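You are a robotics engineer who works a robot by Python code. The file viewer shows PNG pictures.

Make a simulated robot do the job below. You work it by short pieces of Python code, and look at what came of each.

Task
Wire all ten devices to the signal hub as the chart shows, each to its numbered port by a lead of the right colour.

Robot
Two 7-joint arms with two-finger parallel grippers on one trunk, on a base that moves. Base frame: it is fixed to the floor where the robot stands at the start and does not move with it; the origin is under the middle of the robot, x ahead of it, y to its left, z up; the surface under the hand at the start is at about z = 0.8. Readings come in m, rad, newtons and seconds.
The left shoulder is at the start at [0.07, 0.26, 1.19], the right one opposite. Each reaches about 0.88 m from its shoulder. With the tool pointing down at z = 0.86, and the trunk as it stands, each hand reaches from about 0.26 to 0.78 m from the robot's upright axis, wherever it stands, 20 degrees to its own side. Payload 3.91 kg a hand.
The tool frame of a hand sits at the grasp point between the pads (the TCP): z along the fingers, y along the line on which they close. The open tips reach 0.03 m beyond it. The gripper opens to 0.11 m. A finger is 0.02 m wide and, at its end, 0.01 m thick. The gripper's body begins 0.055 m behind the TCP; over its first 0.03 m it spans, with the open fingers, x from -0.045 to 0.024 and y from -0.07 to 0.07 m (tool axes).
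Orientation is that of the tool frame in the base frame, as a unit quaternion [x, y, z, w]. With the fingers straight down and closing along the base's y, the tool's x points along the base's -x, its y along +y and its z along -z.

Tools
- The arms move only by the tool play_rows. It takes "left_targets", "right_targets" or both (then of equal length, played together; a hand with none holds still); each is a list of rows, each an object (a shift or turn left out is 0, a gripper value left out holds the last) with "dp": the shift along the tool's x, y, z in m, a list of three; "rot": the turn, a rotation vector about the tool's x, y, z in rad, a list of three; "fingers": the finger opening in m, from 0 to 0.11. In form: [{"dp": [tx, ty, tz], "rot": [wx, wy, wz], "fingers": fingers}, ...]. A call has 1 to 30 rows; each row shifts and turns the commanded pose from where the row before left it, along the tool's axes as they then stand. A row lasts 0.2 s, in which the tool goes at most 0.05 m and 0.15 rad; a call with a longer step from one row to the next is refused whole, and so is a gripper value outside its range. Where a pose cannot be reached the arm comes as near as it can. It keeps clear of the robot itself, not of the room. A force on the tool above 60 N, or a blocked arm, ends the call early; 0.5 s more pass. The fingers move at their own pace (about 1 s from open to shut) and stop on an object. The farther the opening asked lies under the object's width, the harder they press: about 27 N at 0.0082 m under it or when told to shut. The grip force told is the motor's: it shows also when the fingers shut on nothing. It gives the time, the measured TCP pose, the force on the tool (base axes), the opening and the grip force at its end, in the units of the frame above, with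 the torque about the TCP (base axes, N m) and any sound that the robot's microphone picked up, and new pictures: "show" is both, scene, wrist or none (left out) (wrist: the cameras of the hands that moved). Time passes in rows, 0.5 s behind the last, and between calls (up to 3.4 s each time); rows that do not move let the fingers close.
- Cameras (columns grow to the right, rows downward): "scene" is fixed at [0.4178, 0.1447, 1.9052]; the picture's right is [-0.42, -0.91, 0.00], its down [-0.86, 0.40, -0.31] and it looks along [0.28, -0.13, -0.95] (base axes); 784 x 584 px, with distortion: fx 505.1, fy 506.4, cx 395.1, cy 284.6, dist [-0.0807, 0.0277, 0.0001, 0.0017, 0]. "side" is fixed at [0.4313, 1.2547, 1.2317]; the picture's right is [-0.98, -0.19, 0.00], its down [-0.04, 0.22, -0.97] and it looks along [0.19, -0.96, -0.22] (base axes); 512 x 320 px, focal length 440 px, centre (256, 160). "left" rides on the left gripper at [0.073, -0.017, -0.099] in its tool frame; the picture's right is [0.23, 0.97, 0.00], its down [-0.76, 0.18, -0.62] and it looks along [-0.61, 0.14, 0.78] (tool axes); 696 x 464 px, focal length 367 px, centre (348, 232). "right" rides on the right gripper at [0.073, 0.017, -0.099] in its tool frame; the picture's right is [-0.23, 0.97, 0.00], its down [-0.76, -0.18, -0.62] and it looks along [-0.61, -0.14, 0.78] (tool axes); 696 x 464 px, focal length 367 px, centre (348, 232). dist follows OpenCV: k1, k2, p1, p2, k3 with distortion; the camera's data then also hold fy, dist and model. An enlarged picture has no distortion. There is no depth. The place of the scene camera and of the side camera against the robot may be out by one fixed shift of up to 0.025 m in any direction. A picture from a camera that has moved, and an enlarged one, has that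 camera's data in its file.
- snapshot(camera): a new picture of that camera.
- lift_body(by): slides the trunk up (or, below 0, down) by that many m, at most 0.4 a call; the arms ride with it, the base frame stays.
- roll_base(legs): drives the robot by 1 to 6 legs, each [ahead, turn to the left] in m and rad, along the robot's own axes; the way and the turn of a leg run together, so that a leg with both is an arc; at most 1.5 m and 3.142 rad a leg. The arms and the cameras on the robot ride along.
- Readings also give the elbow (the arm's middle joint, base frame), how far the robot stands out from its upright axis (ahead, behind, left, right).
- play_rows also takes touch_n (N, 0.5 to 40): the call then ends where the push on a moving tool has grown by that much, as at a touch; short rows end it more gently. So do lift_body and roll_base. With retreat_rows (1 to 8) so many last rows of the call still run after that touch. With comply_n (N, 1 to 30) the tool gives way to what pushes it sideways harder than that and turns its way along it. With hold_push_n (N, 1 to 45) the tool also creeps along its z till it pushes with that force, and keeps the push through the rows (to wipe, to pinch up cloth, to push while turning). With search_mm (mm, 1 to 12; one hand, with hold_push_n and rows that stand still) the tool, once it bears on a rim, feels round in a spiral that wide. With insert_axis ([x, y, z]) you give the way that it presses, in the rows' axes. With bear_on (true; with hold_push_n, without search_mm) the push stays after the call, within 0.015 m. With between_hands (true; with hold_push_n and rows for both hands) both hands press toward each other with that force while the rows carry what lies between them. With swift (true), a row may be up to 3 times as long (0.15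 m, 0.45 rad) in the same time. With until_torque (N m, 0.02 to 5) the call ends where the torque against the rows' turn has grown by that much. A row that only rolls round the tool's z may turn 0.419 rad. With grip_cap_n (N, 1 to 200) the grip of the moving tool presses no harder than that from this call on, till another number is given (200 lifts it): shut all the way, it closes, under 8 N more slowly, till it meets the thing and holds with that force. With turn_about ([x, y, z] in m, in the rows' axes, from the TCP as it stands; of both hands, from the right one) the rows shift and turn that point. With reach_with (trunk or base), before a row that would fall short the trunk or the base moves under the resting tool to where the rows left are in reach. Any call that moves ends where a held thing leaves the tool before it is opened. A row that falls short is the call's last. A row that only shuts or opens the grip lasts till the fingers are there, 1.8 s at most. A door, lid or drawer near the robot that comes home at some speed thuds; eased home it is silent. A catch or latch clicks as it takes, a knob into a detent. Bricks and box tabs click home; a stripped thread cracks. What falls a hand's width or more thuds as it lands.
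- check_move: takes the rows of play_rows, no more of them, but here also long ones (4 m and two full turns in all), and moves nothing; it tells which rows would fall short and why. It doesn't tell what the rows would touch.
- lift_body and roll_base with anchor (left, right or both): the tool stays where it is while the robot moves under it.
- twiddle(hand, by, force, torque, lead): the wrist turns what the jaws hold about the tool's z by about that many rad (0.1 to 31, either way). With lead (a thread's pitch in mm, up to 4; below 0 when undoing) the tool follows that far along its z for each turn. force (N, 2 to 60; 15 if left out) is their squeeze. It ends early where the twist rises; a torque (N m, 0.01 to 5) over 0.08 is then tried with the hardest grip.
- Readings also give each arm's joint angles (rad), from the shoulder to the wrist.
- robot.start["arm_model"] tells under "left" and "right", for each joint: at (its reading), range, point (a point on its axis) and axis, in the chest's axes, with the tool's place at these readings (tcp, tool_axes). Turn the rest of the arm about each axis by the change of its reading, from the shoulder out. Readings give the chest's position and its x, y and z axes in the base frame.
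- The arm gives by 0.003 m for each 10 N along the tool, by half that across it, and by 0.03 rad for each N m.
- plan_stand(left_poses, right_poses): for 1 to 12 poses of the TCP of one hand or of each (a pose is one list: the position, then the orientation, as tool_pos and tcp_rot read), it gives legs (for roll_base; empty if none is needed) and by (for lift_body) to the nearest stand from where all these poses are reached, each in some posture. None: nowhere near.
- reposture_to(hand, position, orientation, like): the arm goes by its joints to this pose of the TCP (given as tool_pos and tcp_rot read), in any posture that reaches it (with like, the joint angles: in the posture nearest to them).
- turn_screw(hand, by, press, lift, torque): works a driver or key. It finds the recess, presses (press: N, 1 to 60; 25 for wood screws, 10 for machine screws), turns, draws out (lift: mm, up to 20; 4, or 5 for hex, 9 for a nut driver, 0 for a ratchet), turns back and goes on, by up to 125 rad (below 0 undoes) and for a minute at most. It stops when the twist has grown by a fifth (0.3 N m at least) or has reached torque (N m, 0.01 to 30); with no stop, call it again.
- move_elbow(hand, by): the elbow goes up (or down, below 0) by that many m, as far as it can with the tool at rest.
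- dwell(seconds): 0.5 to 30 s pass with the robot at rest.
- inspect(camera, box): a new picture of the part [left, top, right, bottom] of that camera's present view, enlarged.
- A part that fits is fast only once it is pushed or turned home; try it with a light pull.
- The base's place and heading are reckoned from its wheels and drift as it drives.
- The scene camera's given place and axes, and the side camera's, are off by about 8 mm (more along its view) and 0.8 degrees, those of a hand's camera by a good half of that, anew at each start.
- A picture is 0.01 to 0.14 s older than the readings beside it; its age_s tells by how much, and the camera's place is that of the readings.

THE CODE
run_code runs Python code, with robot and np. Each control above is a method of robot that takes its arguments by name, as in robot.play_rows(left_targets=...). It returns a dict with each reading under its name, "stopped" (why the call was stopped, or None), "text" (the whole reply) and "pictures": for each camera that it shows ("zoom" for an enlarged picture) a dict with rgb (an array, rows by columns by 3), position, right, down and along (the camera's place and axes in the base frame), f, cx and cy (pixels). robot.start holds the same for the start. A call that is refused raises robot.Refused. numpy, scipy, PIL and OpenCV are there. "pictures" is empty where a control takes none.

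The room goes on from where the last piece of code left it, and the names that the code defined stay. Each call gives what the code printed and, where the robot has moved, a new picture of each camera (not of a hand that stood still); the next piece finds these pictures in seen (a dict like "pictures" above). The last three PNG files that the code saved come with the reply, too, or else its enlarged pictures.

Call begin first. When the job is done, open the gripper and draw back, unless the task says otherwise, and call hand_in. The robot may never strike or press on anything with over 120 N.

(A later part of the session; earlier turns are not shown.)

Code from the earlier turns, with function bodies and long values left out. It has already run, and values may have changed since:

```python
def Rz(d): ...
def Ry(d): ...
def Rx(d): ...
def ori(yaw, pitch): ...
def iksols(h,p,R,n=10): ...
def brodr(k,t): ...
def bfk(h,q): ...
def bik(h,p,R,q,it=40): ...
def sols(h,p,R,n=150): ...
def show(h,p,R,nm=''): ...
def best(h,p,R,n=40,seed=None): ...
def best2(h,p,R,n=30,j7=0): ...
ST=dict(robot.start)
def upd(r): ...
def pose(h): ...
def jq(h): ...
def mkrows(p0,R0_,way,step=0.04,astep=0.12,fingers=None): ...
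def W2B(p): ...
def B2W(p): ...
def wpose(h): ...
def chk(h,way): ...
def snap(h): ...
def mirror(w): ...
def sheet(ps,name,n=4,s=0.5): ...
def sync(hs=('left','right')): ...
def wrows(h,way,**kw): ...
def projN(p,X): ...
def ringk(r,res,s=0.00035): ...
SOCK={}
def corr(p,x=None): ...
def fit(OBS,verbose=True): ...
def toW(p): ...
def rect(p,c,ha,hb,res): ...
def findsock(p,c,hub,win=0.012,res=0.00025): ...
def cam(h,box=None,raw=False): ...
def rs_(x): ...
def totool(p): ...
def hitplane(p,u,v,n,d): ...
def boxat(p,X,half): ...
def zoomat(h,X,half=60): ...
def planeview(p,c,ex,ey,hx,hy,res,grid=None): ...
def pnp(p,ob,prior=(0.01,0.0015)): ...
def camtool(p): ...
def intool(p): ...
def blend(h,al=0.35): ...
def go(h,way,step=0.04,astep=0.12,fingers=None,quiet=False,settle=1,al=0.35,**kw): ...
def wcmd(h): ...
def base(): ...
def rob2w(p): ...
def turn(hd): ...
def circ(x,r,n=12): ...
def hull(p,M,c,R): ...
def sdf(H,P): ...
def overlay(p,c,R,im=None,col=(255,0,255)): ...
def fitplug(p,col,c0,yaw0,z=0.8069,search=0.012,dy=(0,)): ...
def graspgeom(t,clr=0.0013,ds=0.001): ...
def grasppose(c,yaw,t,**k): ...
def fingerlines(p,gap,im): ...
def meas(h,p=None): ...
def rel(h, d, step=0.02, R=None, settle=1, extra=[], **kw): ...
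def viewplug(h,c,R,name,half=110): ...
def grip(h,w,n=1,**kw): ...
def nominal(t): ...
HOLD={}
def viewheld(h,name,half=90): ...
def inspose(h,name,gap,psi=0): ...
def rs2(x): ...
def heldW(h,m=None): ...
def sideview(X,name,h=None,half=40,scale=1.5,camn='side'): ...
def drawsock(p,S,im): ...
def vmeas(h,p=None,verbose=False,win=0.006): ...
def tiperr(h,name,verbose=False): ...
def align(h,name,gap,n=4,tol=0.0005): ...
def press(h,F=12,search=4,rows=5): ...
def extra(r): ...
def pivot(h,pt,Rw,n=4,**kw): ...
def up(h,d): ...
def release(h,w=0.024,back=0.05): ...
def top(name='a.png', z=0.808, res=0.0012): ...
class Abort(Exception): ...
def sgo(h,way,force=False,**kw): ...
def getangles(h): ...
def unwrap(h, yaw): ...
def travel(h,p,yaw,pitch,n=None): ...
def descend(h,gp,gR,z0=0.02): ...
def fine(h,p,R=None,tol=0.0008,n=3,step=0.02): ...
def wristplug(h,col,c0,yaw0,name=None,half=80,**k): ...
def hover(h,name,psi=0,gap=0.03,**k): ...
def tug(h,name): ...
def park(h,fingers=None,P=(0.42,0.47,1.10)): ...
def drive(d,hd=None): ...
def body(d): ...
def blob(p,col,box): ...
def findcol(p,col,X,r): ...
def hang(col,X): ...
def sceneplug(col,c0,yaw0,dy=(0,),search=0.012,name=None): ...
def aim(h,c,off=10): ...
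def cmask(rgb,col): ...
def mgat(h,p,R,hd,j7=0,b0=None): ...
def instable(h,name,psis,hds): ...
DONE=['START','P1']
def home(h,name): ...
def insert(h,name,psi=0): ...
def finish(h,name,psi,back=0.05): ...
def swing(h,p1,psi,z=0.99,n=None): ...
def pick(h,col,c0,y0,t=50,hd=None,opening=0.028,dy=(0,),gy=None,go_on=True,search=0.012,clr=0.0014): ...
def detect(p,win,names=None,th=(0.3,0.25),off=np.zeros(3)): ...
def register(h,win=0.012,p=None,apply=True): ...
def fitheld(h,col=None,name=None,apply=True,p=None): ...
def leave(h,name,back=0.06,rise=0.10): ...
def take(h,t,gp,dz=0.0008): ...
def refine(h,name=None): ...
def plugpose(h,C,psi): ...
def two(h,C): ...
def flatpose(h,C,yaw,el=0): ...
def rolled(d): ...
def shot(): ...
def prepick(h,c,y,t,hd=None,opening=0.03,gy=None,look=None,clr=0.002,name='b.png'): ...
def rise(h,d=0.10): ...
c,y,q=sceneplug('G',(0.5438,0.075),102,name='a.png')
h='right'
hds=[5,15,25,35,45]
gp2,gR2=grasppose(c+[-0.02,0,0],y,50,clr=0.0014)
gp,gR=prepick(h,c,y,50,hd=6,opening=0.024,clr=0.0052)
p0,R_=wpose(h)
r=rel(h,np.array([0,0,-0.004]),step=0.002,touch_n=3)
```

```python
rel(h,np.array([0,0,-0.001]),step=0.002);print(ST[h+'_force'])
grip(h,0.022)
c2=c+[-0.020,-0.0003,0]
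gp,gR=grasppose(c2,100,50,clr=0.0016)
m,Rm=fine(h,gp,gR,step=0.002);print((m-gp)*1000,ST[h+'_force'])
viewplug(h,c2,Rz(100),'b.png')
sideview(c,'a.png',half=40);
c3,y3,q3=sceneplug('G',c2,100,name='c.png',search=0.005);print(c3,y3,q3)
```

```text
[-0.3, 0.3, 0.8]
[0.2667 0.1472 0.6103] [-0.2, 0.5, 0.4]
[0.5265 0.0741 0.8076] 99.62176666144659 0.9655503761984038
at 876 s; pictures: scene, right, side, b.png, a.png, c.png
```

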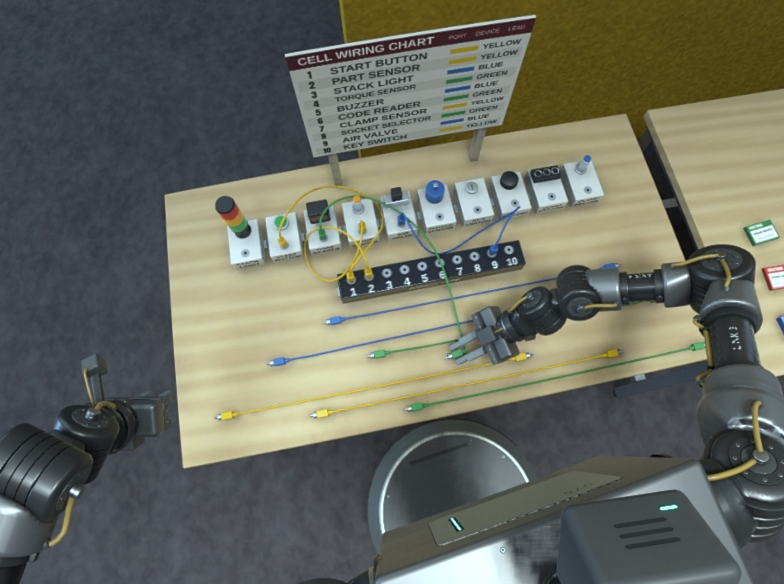

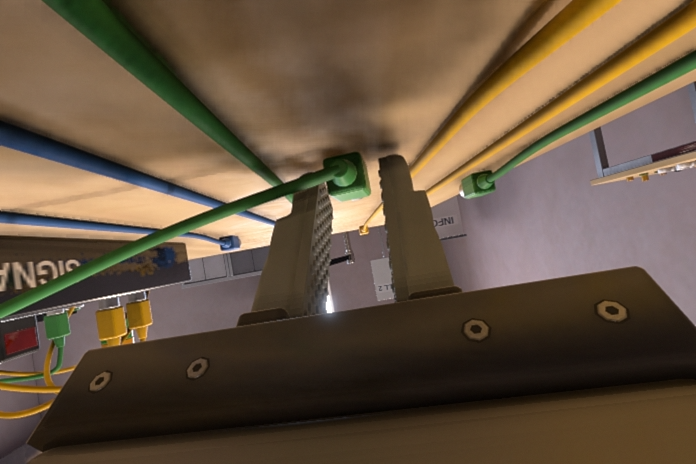

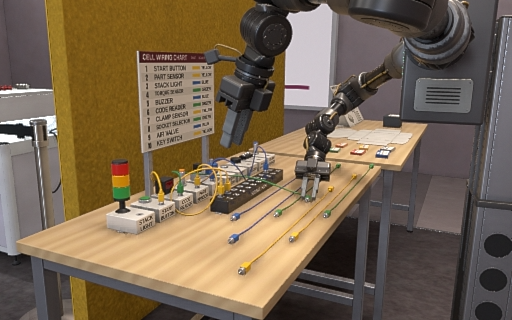

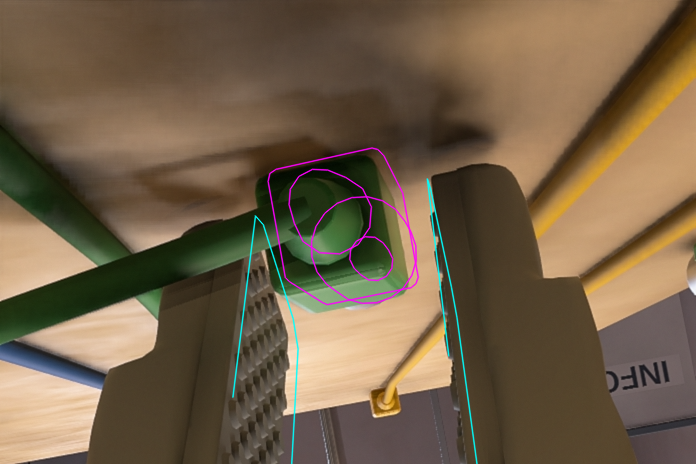

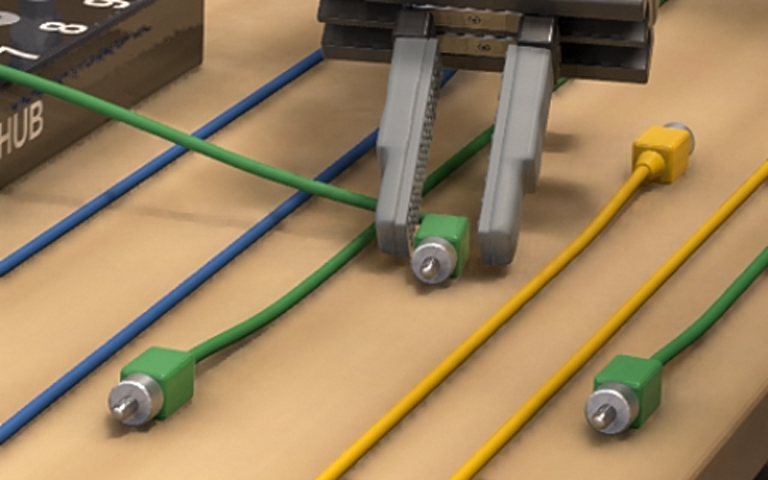

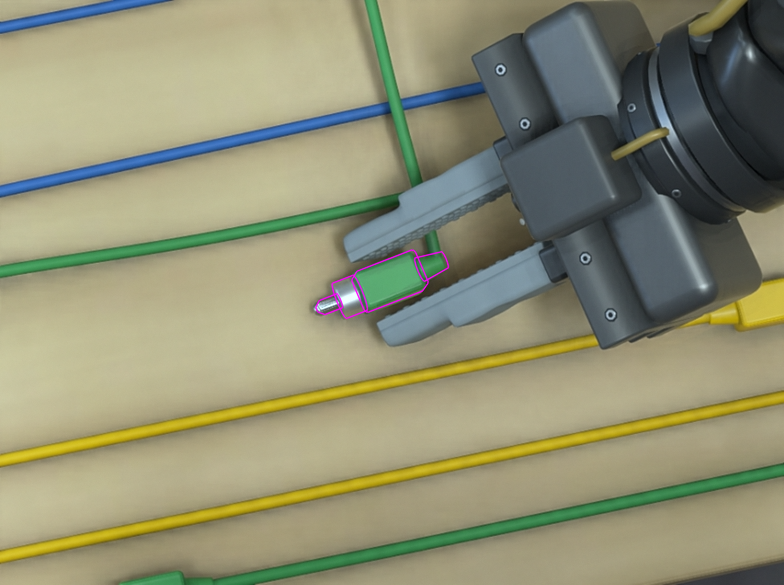

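```python
take(h,50,gp)
sideview(wpose(h)[0],'b.png',half=40);
swing(h,[0.64,0.06],0,z=0.99)
refine(h,'a.png')
sideview(heldW(h)[0],'c.png',h,half=50);
```

```text
grip 0.0138 27.1 [0.4, -0.4, -0.1]
lifted 0.0137 [-0.3, 0.2, -0.3]
swung [0.6392 0.0596 0.9887] [-0.4, -0.1, -0.3]
held fit dy -0.60 dz -2.86 pitch -1.5 scores 0.48 0.30
at 884 s; pictures: scene, right, side, b.png, a.png, c.png
```

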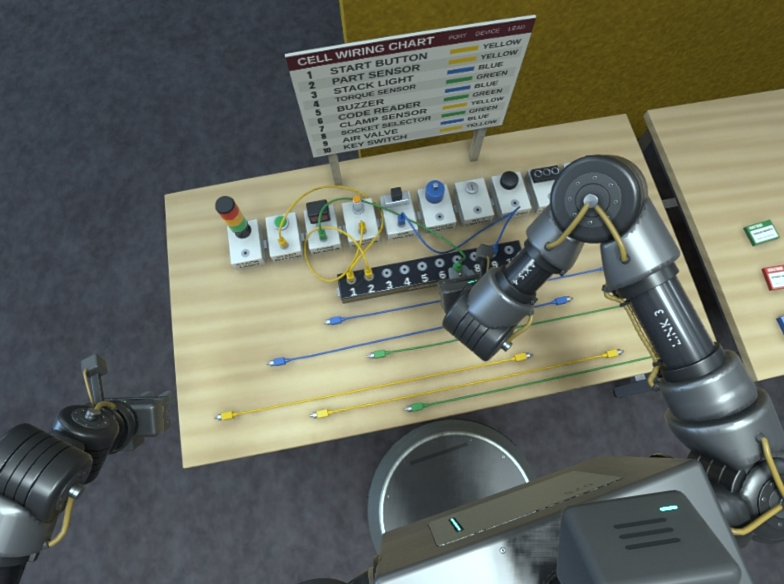

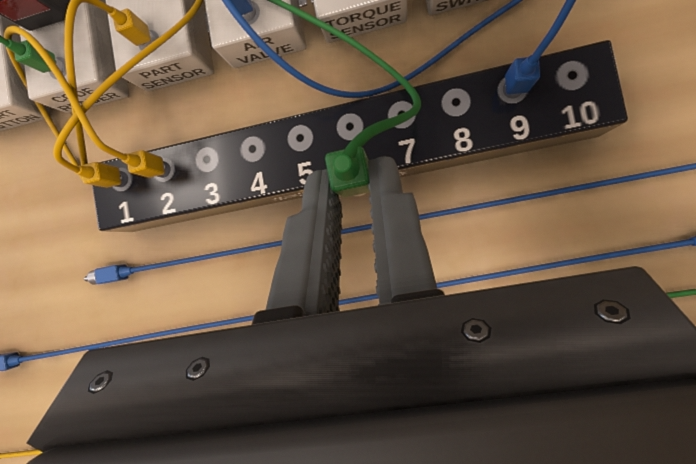

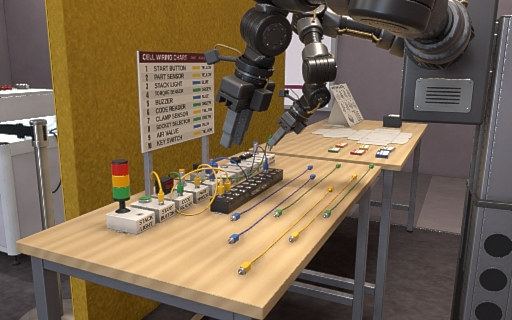

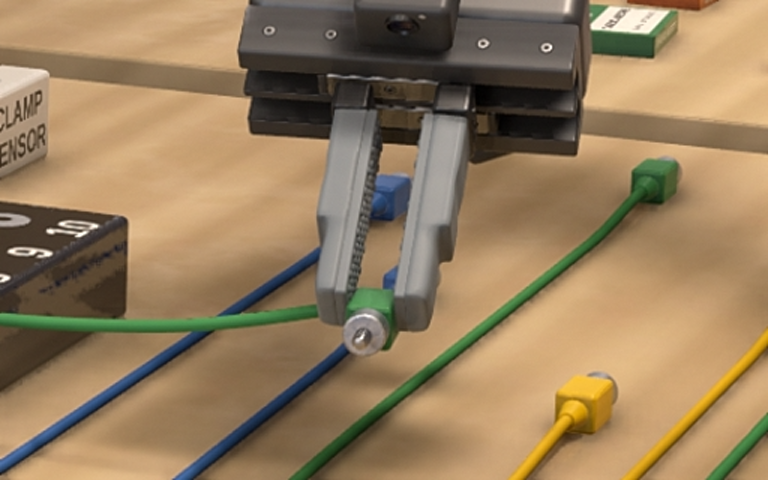

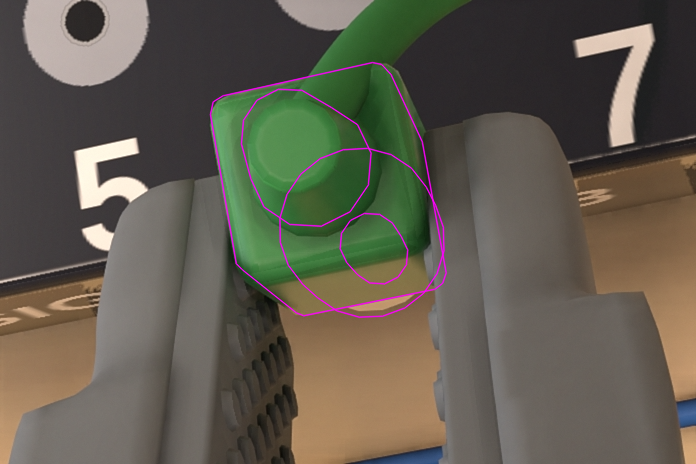

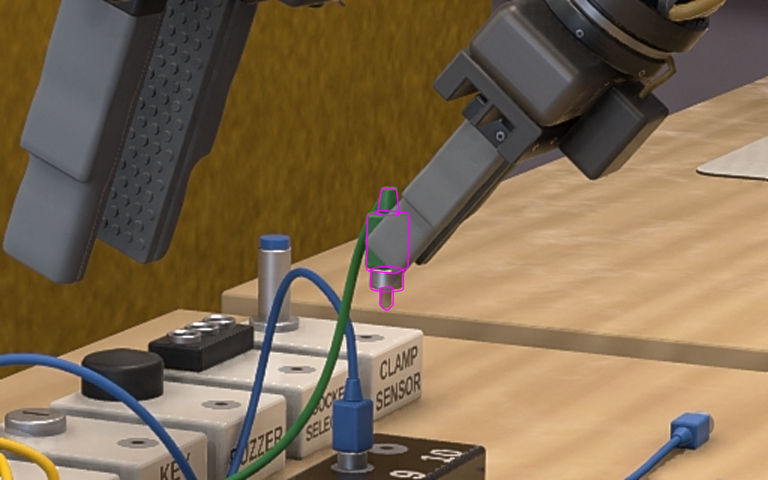

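```python
A=SOCK['CODE']+[0,0,0.0375]
def udir(az,el): return Rz(az)@np.array([np.cos(np.radians(el)),0,np.sin(np.radians(el))])
hds=[15,25,35,45,55]
for az,el,pel in[(150,70,60),(120,70,60),(90,75,60),(120,75,70),(150,60,50),(130,60,55)]:
    p_,R_=flatpose(h,A+0.615*udir(az,el),az,pel)
    print(az,el,p_.round(3),[round(float(mgat(h,p_,R_,hd,-.3)),2) for hd in hds])
print(jq(h))
```

```text
150 70 [0.679 0.404 1.453] [-1.0, 0.22, 0.63, 0.85, 0.92]
120 70 [0.745 0.471 1.453] [-1.0, 0.24, 0.73, 1.07, 1.08]
90 75 [0.836 0.445 1.469] [-1.0, 0.54, 0.89, 1.15, 0.98]
120 75 [0.77  0.428 1.464] [-1.0, 0.39, 0.76, 1.08, 1.05]
150 60 [0.595 0.453 1.412] [-1.0, 0.36, 0.69, 1.0, 0.93]
130 60 [0.657 0.527 1.41 ] [-1.0, 0.14, 0.6, 0.9, 1.06]
[ 1.857 -0.098 -2.26   2.138 -1.307 -0.639  0.824]
at 884 s; pictures: none, as the robot has not moved
```

```python
p_,R_=flatpose(h,A+0.52*udir(215,58),130,20);print(p_)
p0,R0_=wcmd(h)
way=[(p0+[0,0,0.12],R0_)]
sgo(h,way,step=0.025)
sgo(h,travel(h,p_,130,70),step=0.025,astep=0.1)
print(ST[h+'_force'],np.linalg.norm(heldW(h)[0]-A))
viewheld(h,'a.png');
```

```text
[0.6258 0.1371 1.3348]
[-0.3, 1.0, -0.9] 0.5199998262263216
at 891 s; pictures: scene, right, side, a.png
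```

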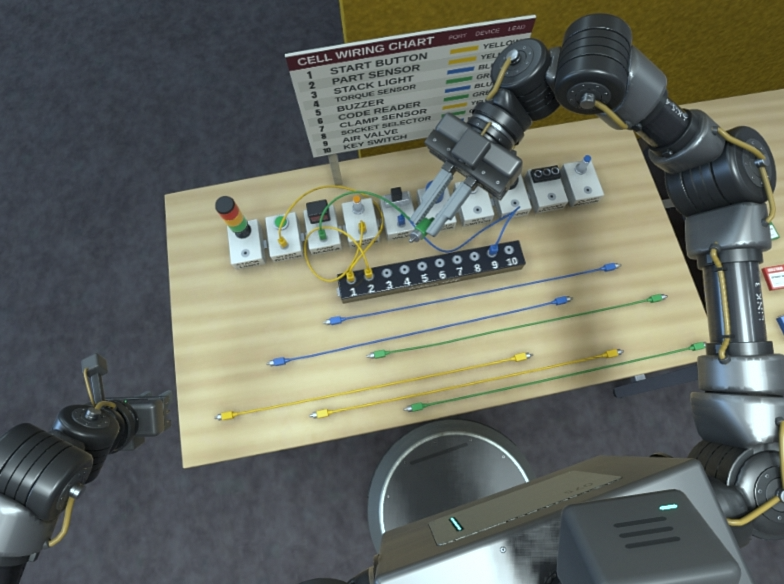

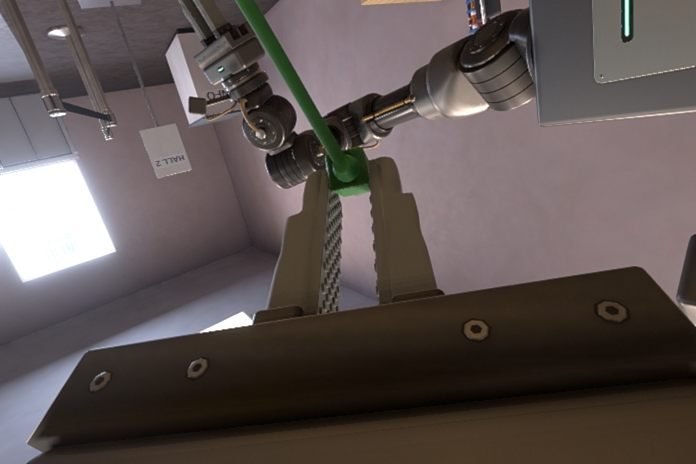

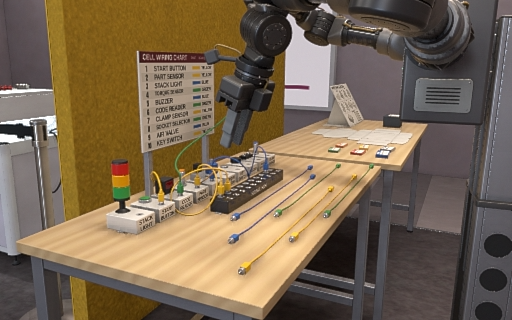

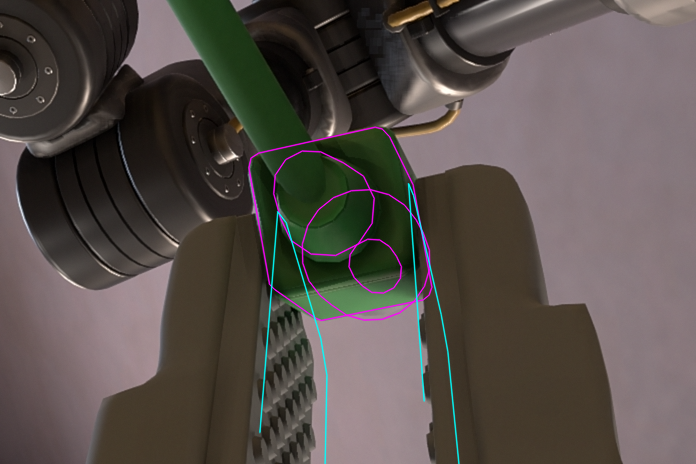

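```python
turn(36)
p_,R_=flatpose(h,A+0.56*udir(140,72),130,65);print(p_)
sgo(h,travel(h,p_,130,getangles(h)[1]+45),step=0.02,astep=0.08)
print(ST[h+'_force'],np.linalg.norm(heldW(h)[0]-A),heldW(h)[1][:,0])
viewheld(h,'a.png');
```

```text
base (array([0.1324, 0.0957]), np.float64(35.202365756946776))
[0.7217 0.4032 1.4048]
[-0.2, -0.2, 0.3] 0.5602498014596146 [-0.2708  0.3175  0.9088]
at 898 s; pictures: scene, right, left, side, a.png
```

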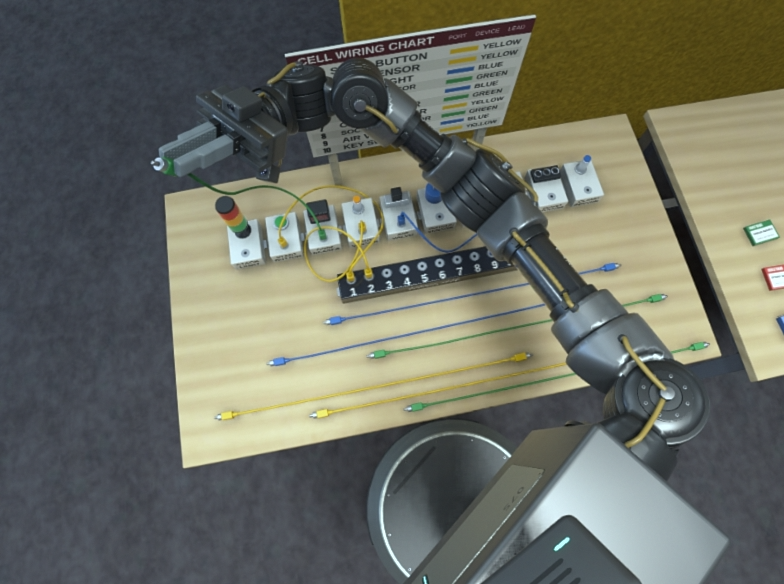

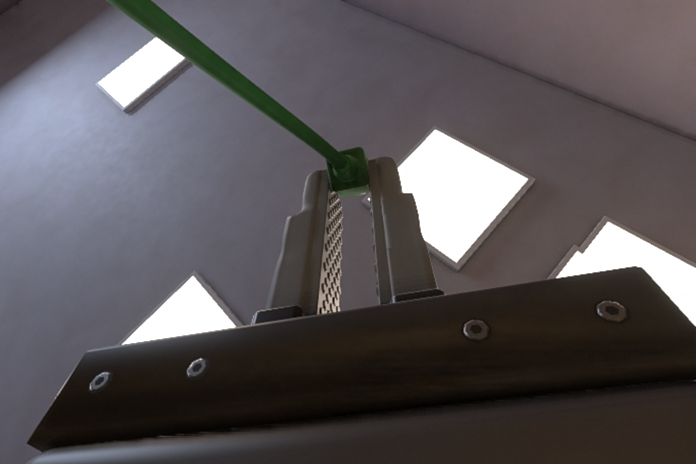

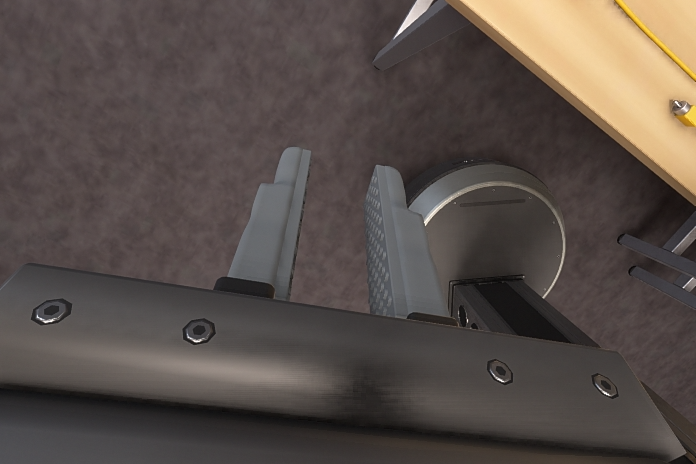

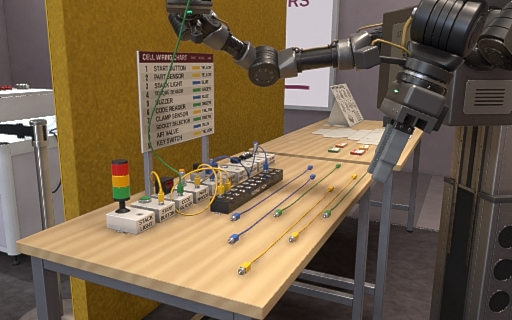

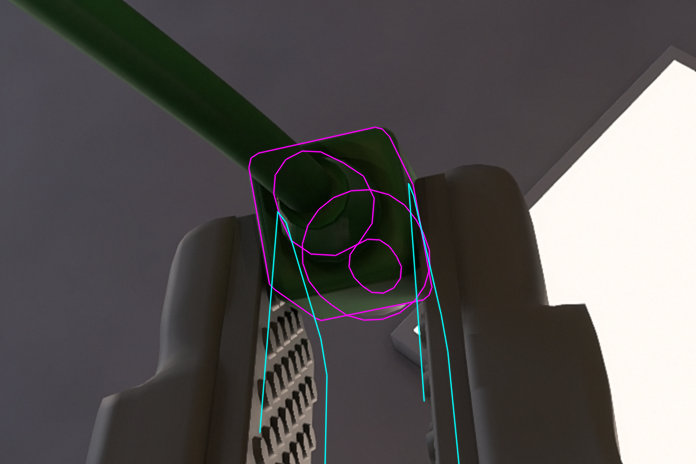

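```python
u=udir(140,72)
p_,R_=flatpose(h,A+0.585*u,138,75)
sgo(h,[(p_,R_)],step=0.008,astep=0.05,settle=4)
F0=np.array(ST[h+'_mean force']);print(F0)
d=0.585
for i in range(20):
    st=0.005 if d<0.603 else 0.0025
    rel(h,u*st,step=0.005,settle=0);d+=st
    upd(robot.dwell(seconds=0.6))
    F=np.array(ST[h+'_mean force']);print(round(d,4),F,round(-F@u,2))
    if -F@u>1.1:break
viewheld(h,'a.png');
```

```text
[ 0.13 -0.12  0.03]
0.59 [ 0.13 -0.56 -0.45] 0.57
0.595 [ 0.31 -0.34 -0.6 ] 0.71
0.6 [-0.03  0.19 -0.26] 0.2
0.605 [ 0.13 -0.01 -0.01] 0.04
0.6075 [ 0.12  0.14 -0.18] 0.17
0.61 [ 0.19 -0.29 -0.21] 0.3
0.6125 [ 0.   -0.04 -0.6 ] 0.58
0.615 [ 0.17  0.19 -0.76] 0.73
0.6175 [ 0.15 -0.05 -0.93] 0.93
0.62 [ 0.   -0.5  -0.87] 0.93
0.6225 [ 0.4  -0.78 -2.34] 2.48
at 916 s; pictures: scene, right, side, a.png
```

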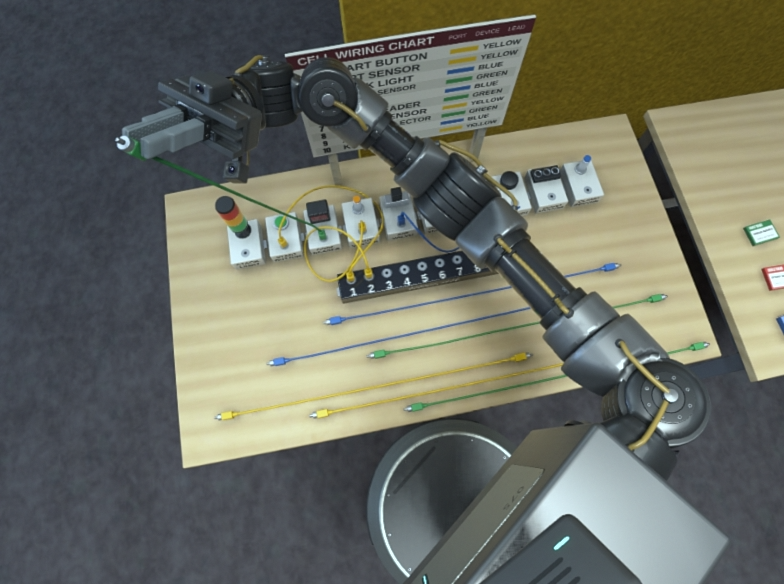

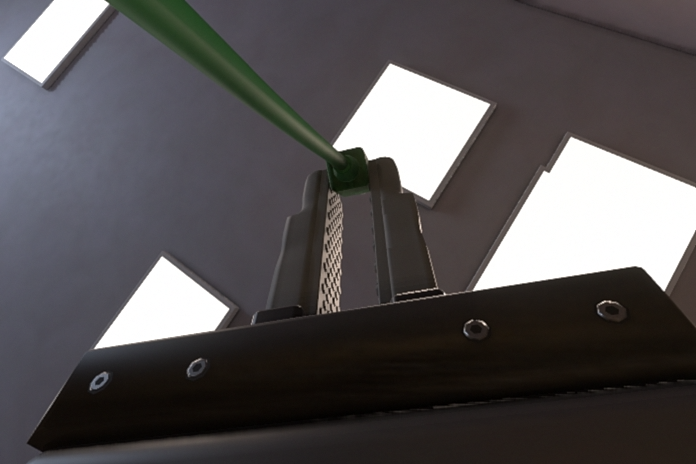

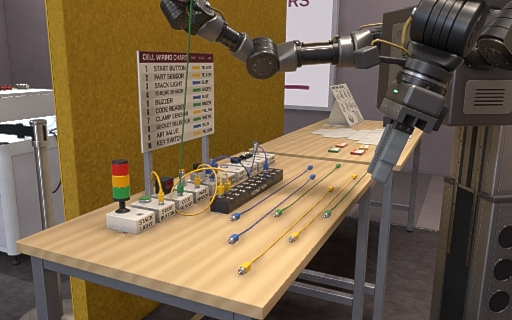

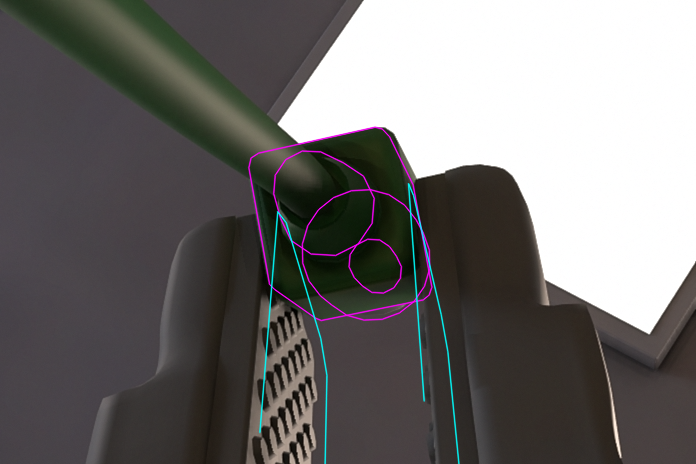

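```python
rel(h,-u*0.02,step=0.01)
Wp=[((0.66,0.32,1.41),148,52),((0.57,0.25,1.29),158,10),((0.57,0.21,1.14),168,-35),((0.62,0.19,1.01),180,-75)]
way=[flatpose(h,C,yw,el) for C,yw,el in Wp]
print([round(float(mgat(h,p_,R_,35,-.3)),2) for p_,R_ in way])
print(chk(h,way)[:400])
sgo(h,way[:2],step=0.02,astep=0.08)
print(ST[h+'_force'])
```

```text
[0.74, 0.59, 0.44, 0.17]
every row is in reach
[-0.1, 0.5, -0.4]
at 921 s; pictures: scene, right, side
```

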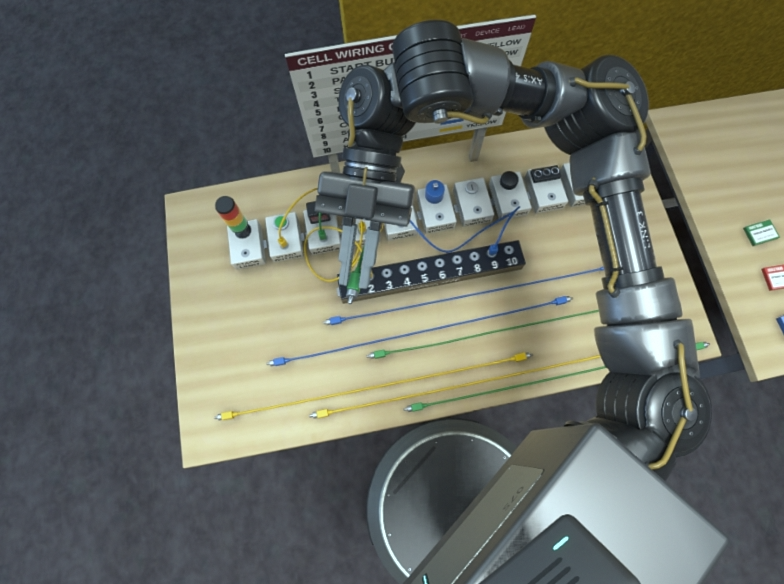

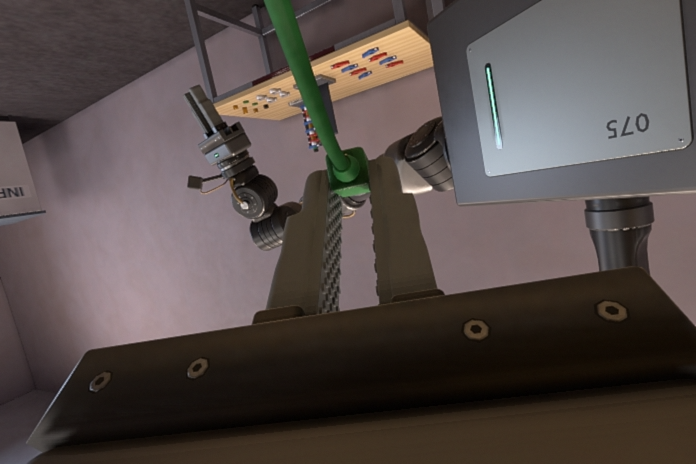

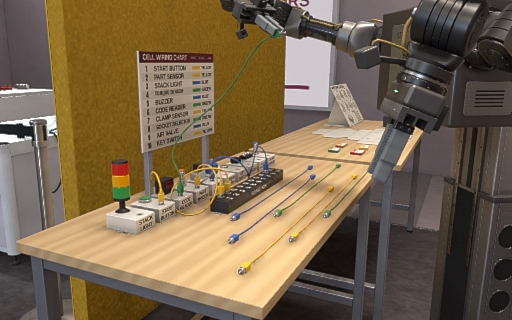

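```python
Wp=[((0.58,0.18,1.15),150,20),((0.58,0.12,1.02),148,5),((0.58,0.10,0.96),148,-10)]
way=[flatpose(h,C,yw,el) for C,yw,el in Wp]
print([round(float(mgat(h,p_,R_,35,-.3)),2) for p_,R_ in way])
sgo(h,way,step=0.02,astep=0.08)
print(ST[h+'_force'])
sideview(np.array([0.72,0.2,0.92]),'a.png',half=80);
```

```text
[0.61, 0.51, 0.42]
[-0.6, 0.5, -0.6]
at 925 s; pictures: scene, right, side, a.png
```

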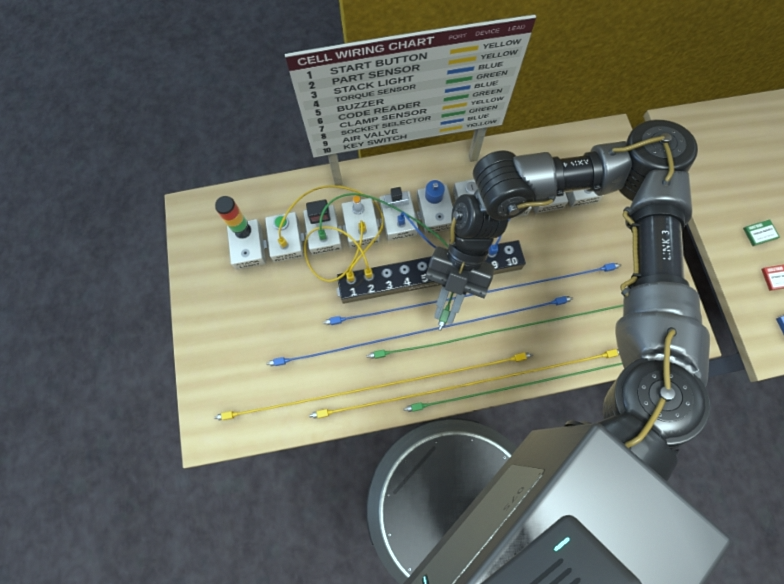

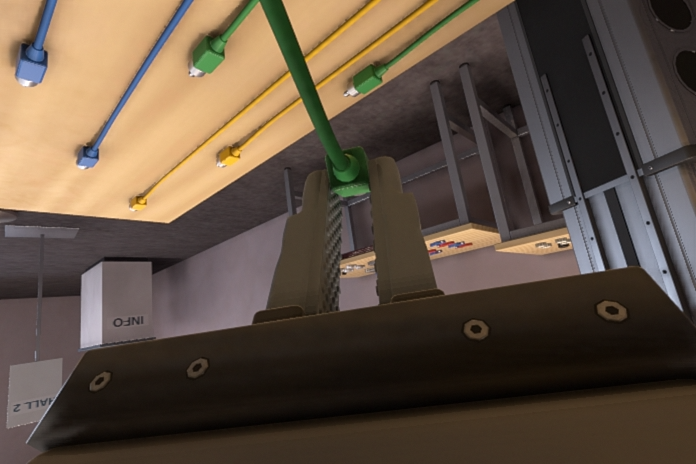

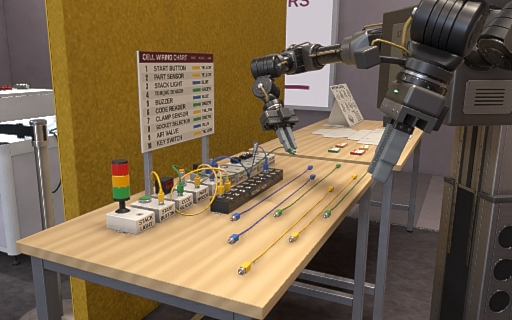

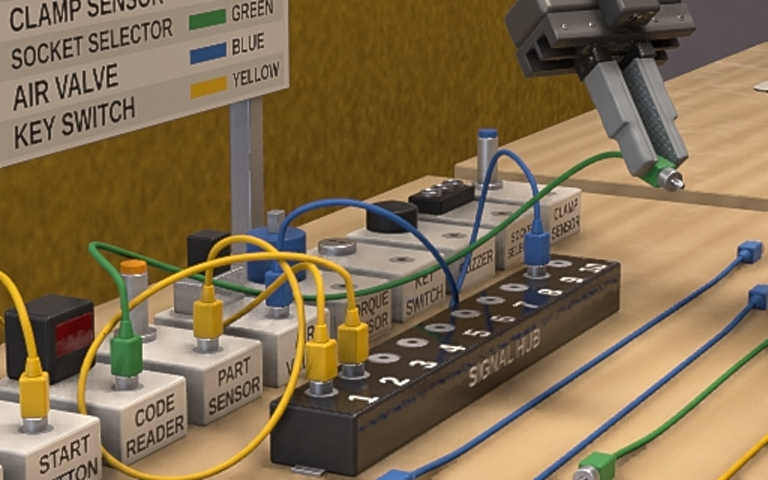

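```python
def turnA(hd,h):
    d=hd-base()[1];r=upd(robot.roll_base(legs=[[0,float(np.radians(d))]],anchor=h));sync();print('base',base(),r['stopped'],wpose(h)[0]);return r
p_,R_=flatpose(h,(0.61,0.09,0.945),160,-35)
print([round(float(mgat(h,p_,R_,hd,-.3)),2) for hd in (35,25,15,8)])
sgo(h,[(p_,R_)],step=0.02,astep=0.08)
turnA(8,h)
p_,R_=plugpose(h,(0.675,0.075,0.935),5)
sgo(h,travel(h,p_,185,-40),step=0.02,astep=0.08)
register(h,win=0.016)
sideview(np.array([0.72,0.15,0.92]),'a.png',half=70);
```

```text
[0.32, 0.44, 0.47, 0.47]
base (array([0.1335, 0.1007]), np.float64(8.216053606285001)) None [0.6096 0.0926 0.9733]
register 7 shift mm [-0.3  0.2 -0.2] yaw -0.08 px 0.04
at 935 s; pictures: scene, right, left, side, a.png
```

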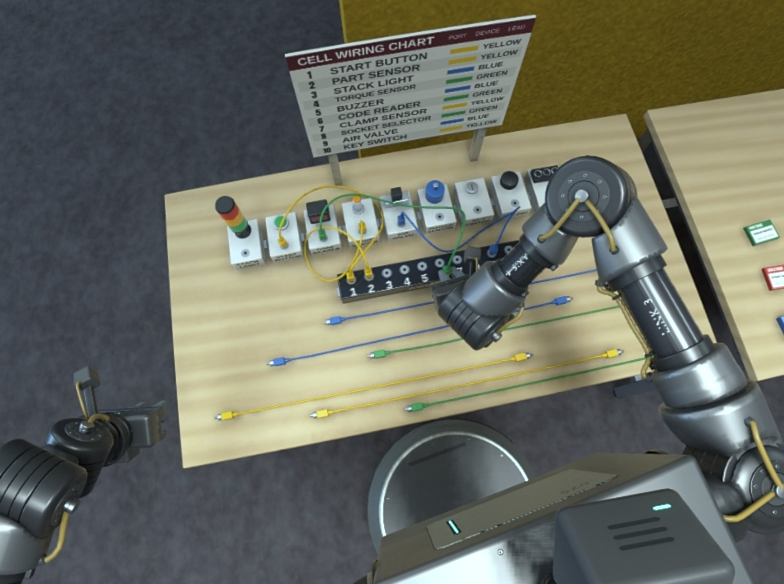

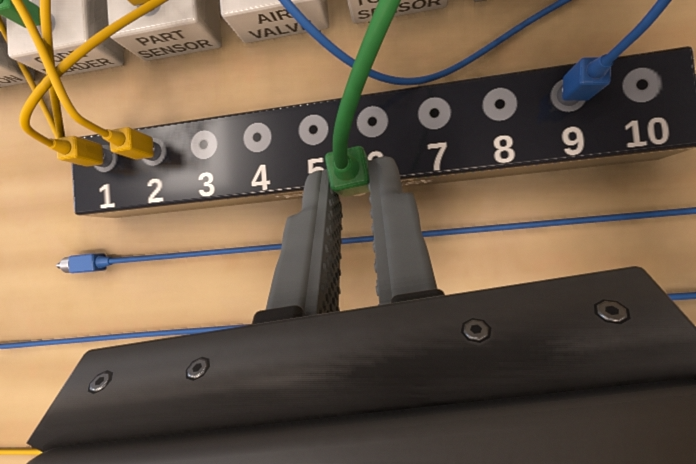

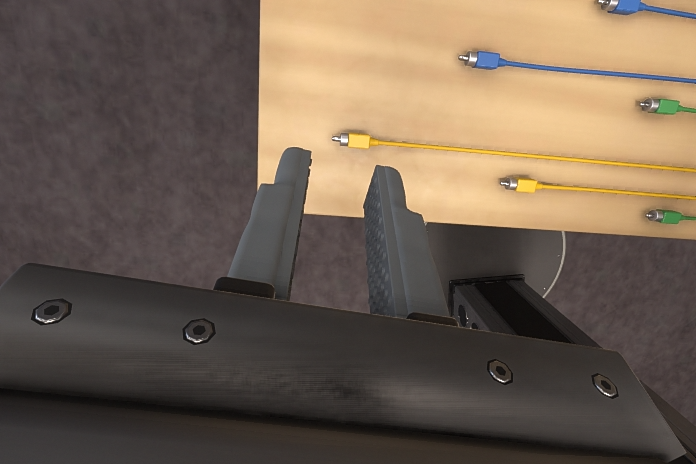

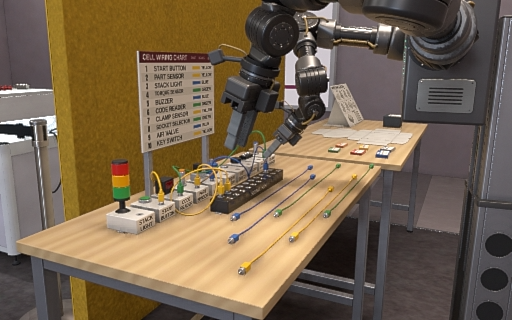

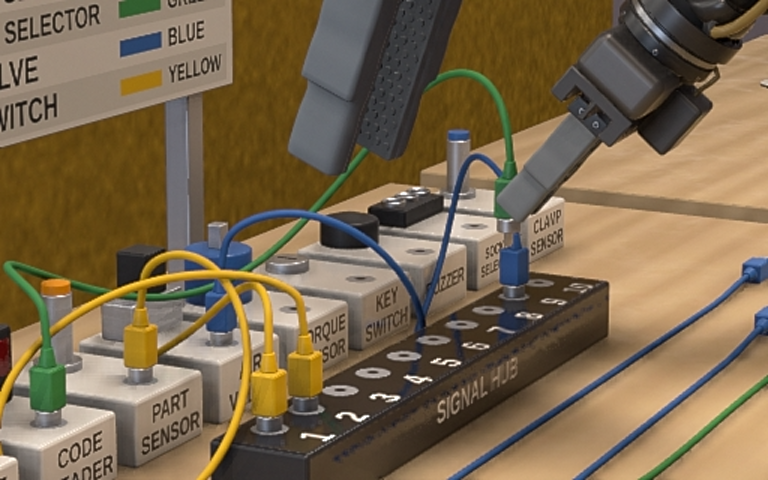

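```python
hover(h,'P6',5,0.012)
x,ok=fitheld(h,None,'a.png',apply=False)
sideview(heldW(h)[0],'b.png',h,half=30);
print(tiperr(h,'P6',True))
```

```text
held fit dy -0.10 dz -0.05 pitch -0.3 scores 0.46 0.69 
vmeas ['P3', 'P4', 'P5', 'P7', 'P8'] [ 0.6 -0.4  0.6] [ 0.   -0.   -0.01]
(array([ 0.0013, -0.0004,  0.0123]), array([-0.0041, -0.001 , -1.    ]))
at 937 s; pictures: scene, right, side, a.png, b.png
```

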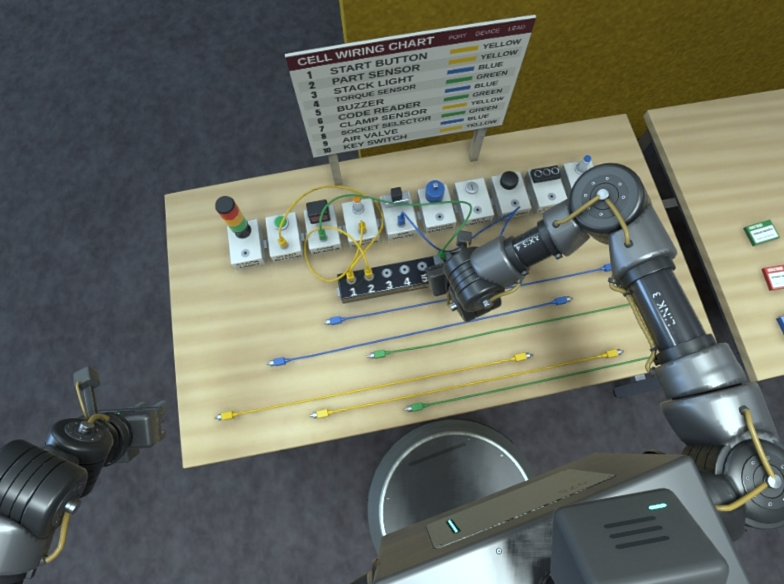

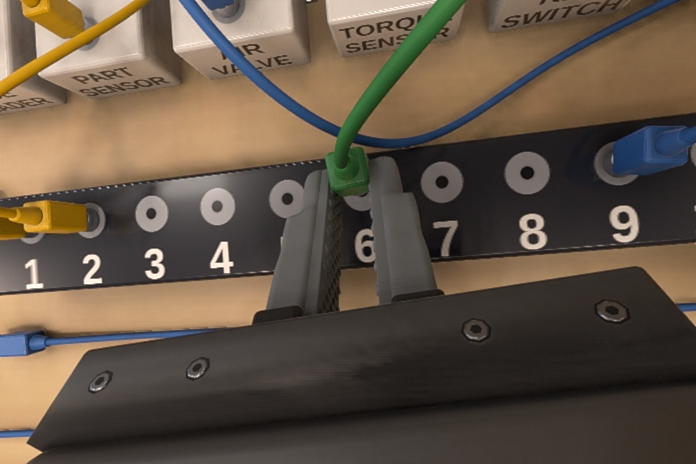

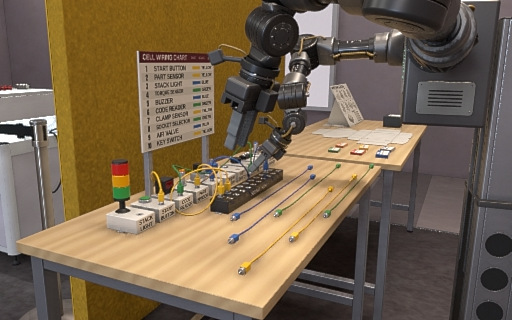

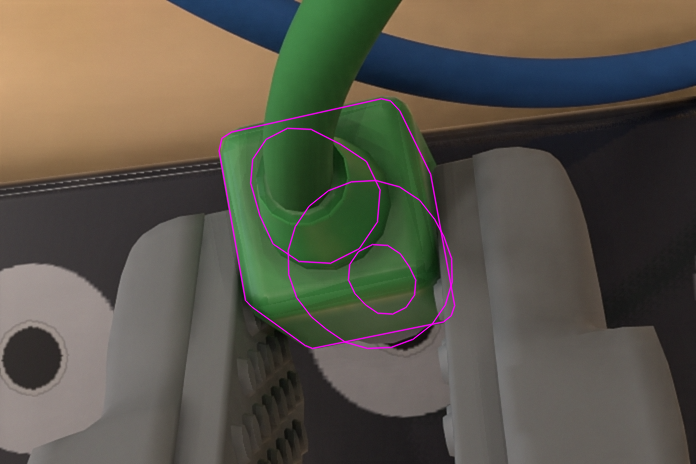

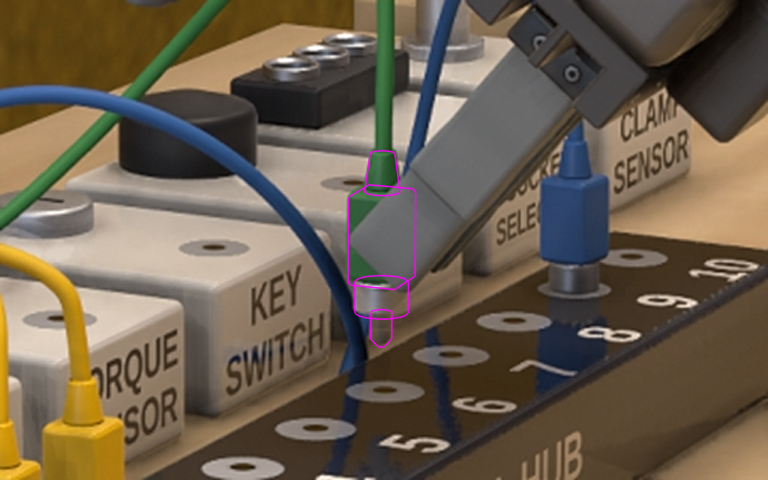

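```python
finish(h,'P6',5)
park(h);top();print(DONE)
```

```text
vmeas ['P3', 'P4', 'P5', 'P7', 'P8'] [ 0.6 -0.5  0.6] [ 0.01 -0.   -0.01]
tip-sock mm [-0.35  0.96  4.09] axis [-0.005 -0.    -1.   ]
pre-push [-0.4  0.2 -4.4] [ 0.003 -0.001 -1.   ] [-0.3, -0.8, 7.7] 
push 16 [-0.3  0.3 -9.3] [ 0.013  0.    -1.   ] [-2.2, -1.9, 16.0] heard: snap
tug [-0.25, -0.82, -2.5] tip [-0.4  0.3 -9.3] 
released 0.0237 [0.0, -0.2, -0.1] 
clear [-0.4, -0.5, 1.4] 
['START', 'P1', 'P9', 'AIR', 'PART', 'P2', 'CODE', 'P6']
at 958 s; pictures: scene, right, side, a.png
```

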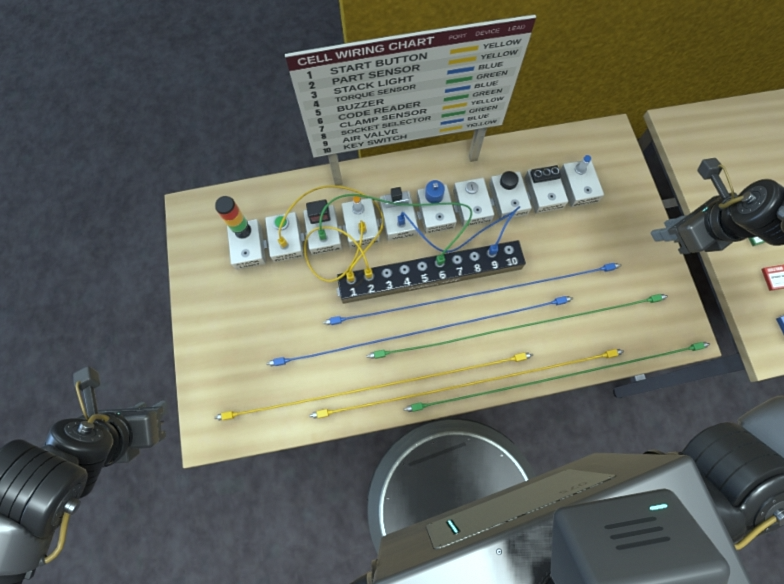

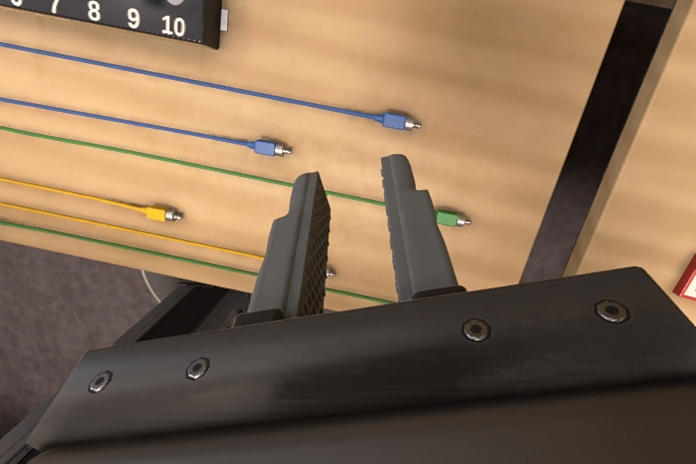

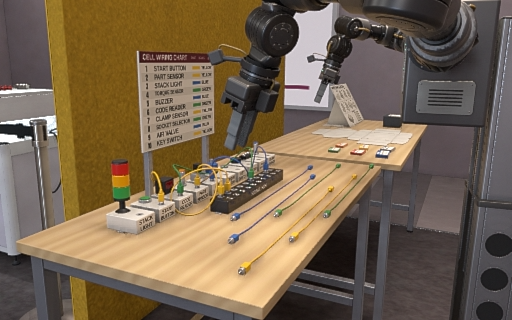

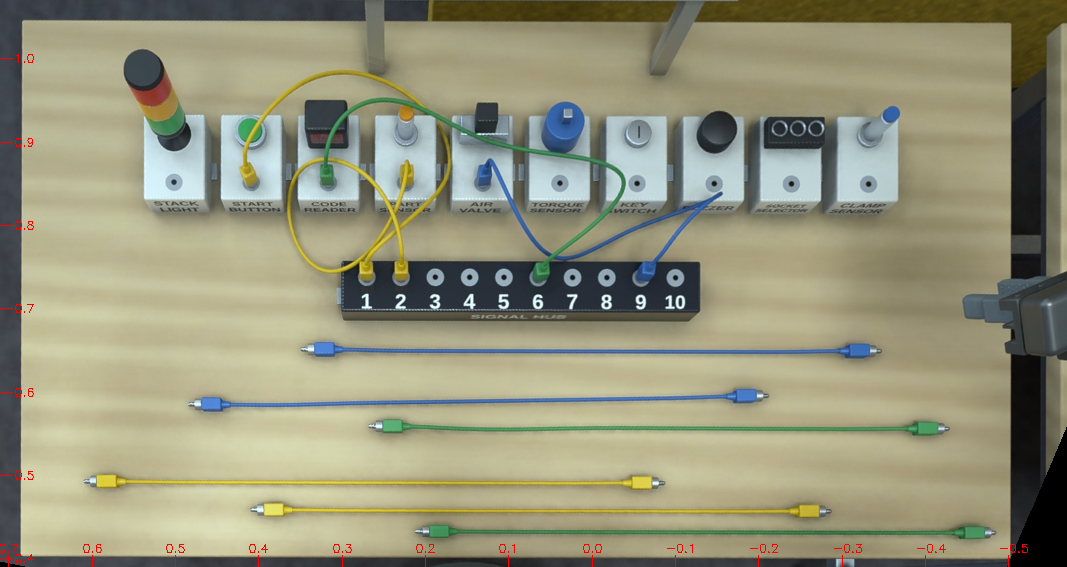

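```python
h='right'
c,y,q=sceneplug('B',(0.651,0.321),90,name='a.png');print(c,y,q)
gp,gR=grasppose(c,y,44,clr=0.0014)
hds=[10,15,20,25,30,35]
print([round(float(mgat(h,gp,gR,hd,-.3)),2) for hd in hds])
HOLD[h]=nominal(44)
instable(h,'P3',[-10,0,10,20],hds)
```

```text
[0.6512 0.3206 0.8076] 89.33548040491165 0.9883809231611842
[0.5, 0.62, 0.74, 0.86, 0.9, 0.82]
P3 hd [10, 15, 20, 25, 30, 35]
 psi -10 [0.31, 0.13, 0.14, 0.12, 0.09, 0.06]
 psi 0 [0.44, 0.38, 0.19, 0.29, 0.1, 0.22]
 psi 10 [0.58, 0.46, 0.26, 0.43, 0.29, 0.37]
 psi 20 [0.67, 0.69, 0.64, 0.6, 0.3, 0.45]
at 958 s; pictures: a.png
```

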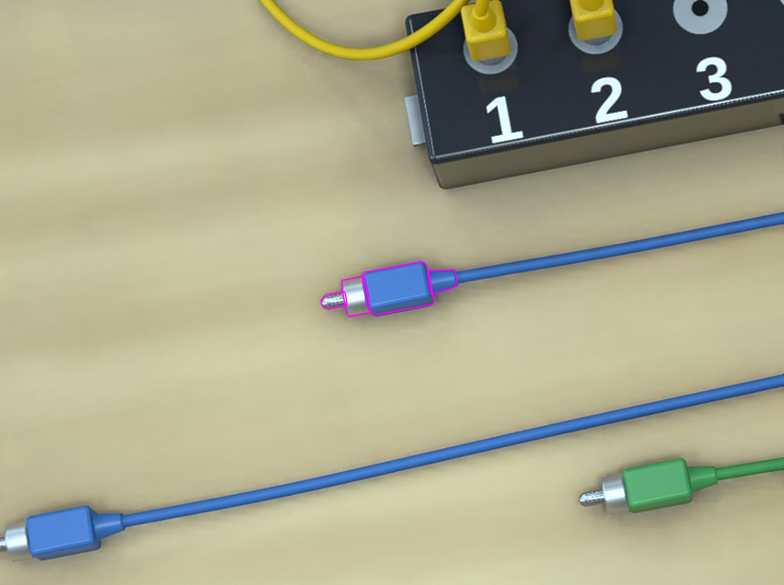

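```python
gp,gR=prepick(h,c,y,44,hd=8,opening=0.026,clr=0.0014)
sideview(c+[0.03,-0.03,0.04],'a.png',half=60);
```

```text
register 8 shift mm [-0.1  1.5 -0.2] yaw 0.05 px 0.12 
at grasp, err mm [ 0.   0.4 -0.7] F [0.3, -0.7, 0.5]
at 969 s; pictures: scene, right, side, b.png, a.png
```

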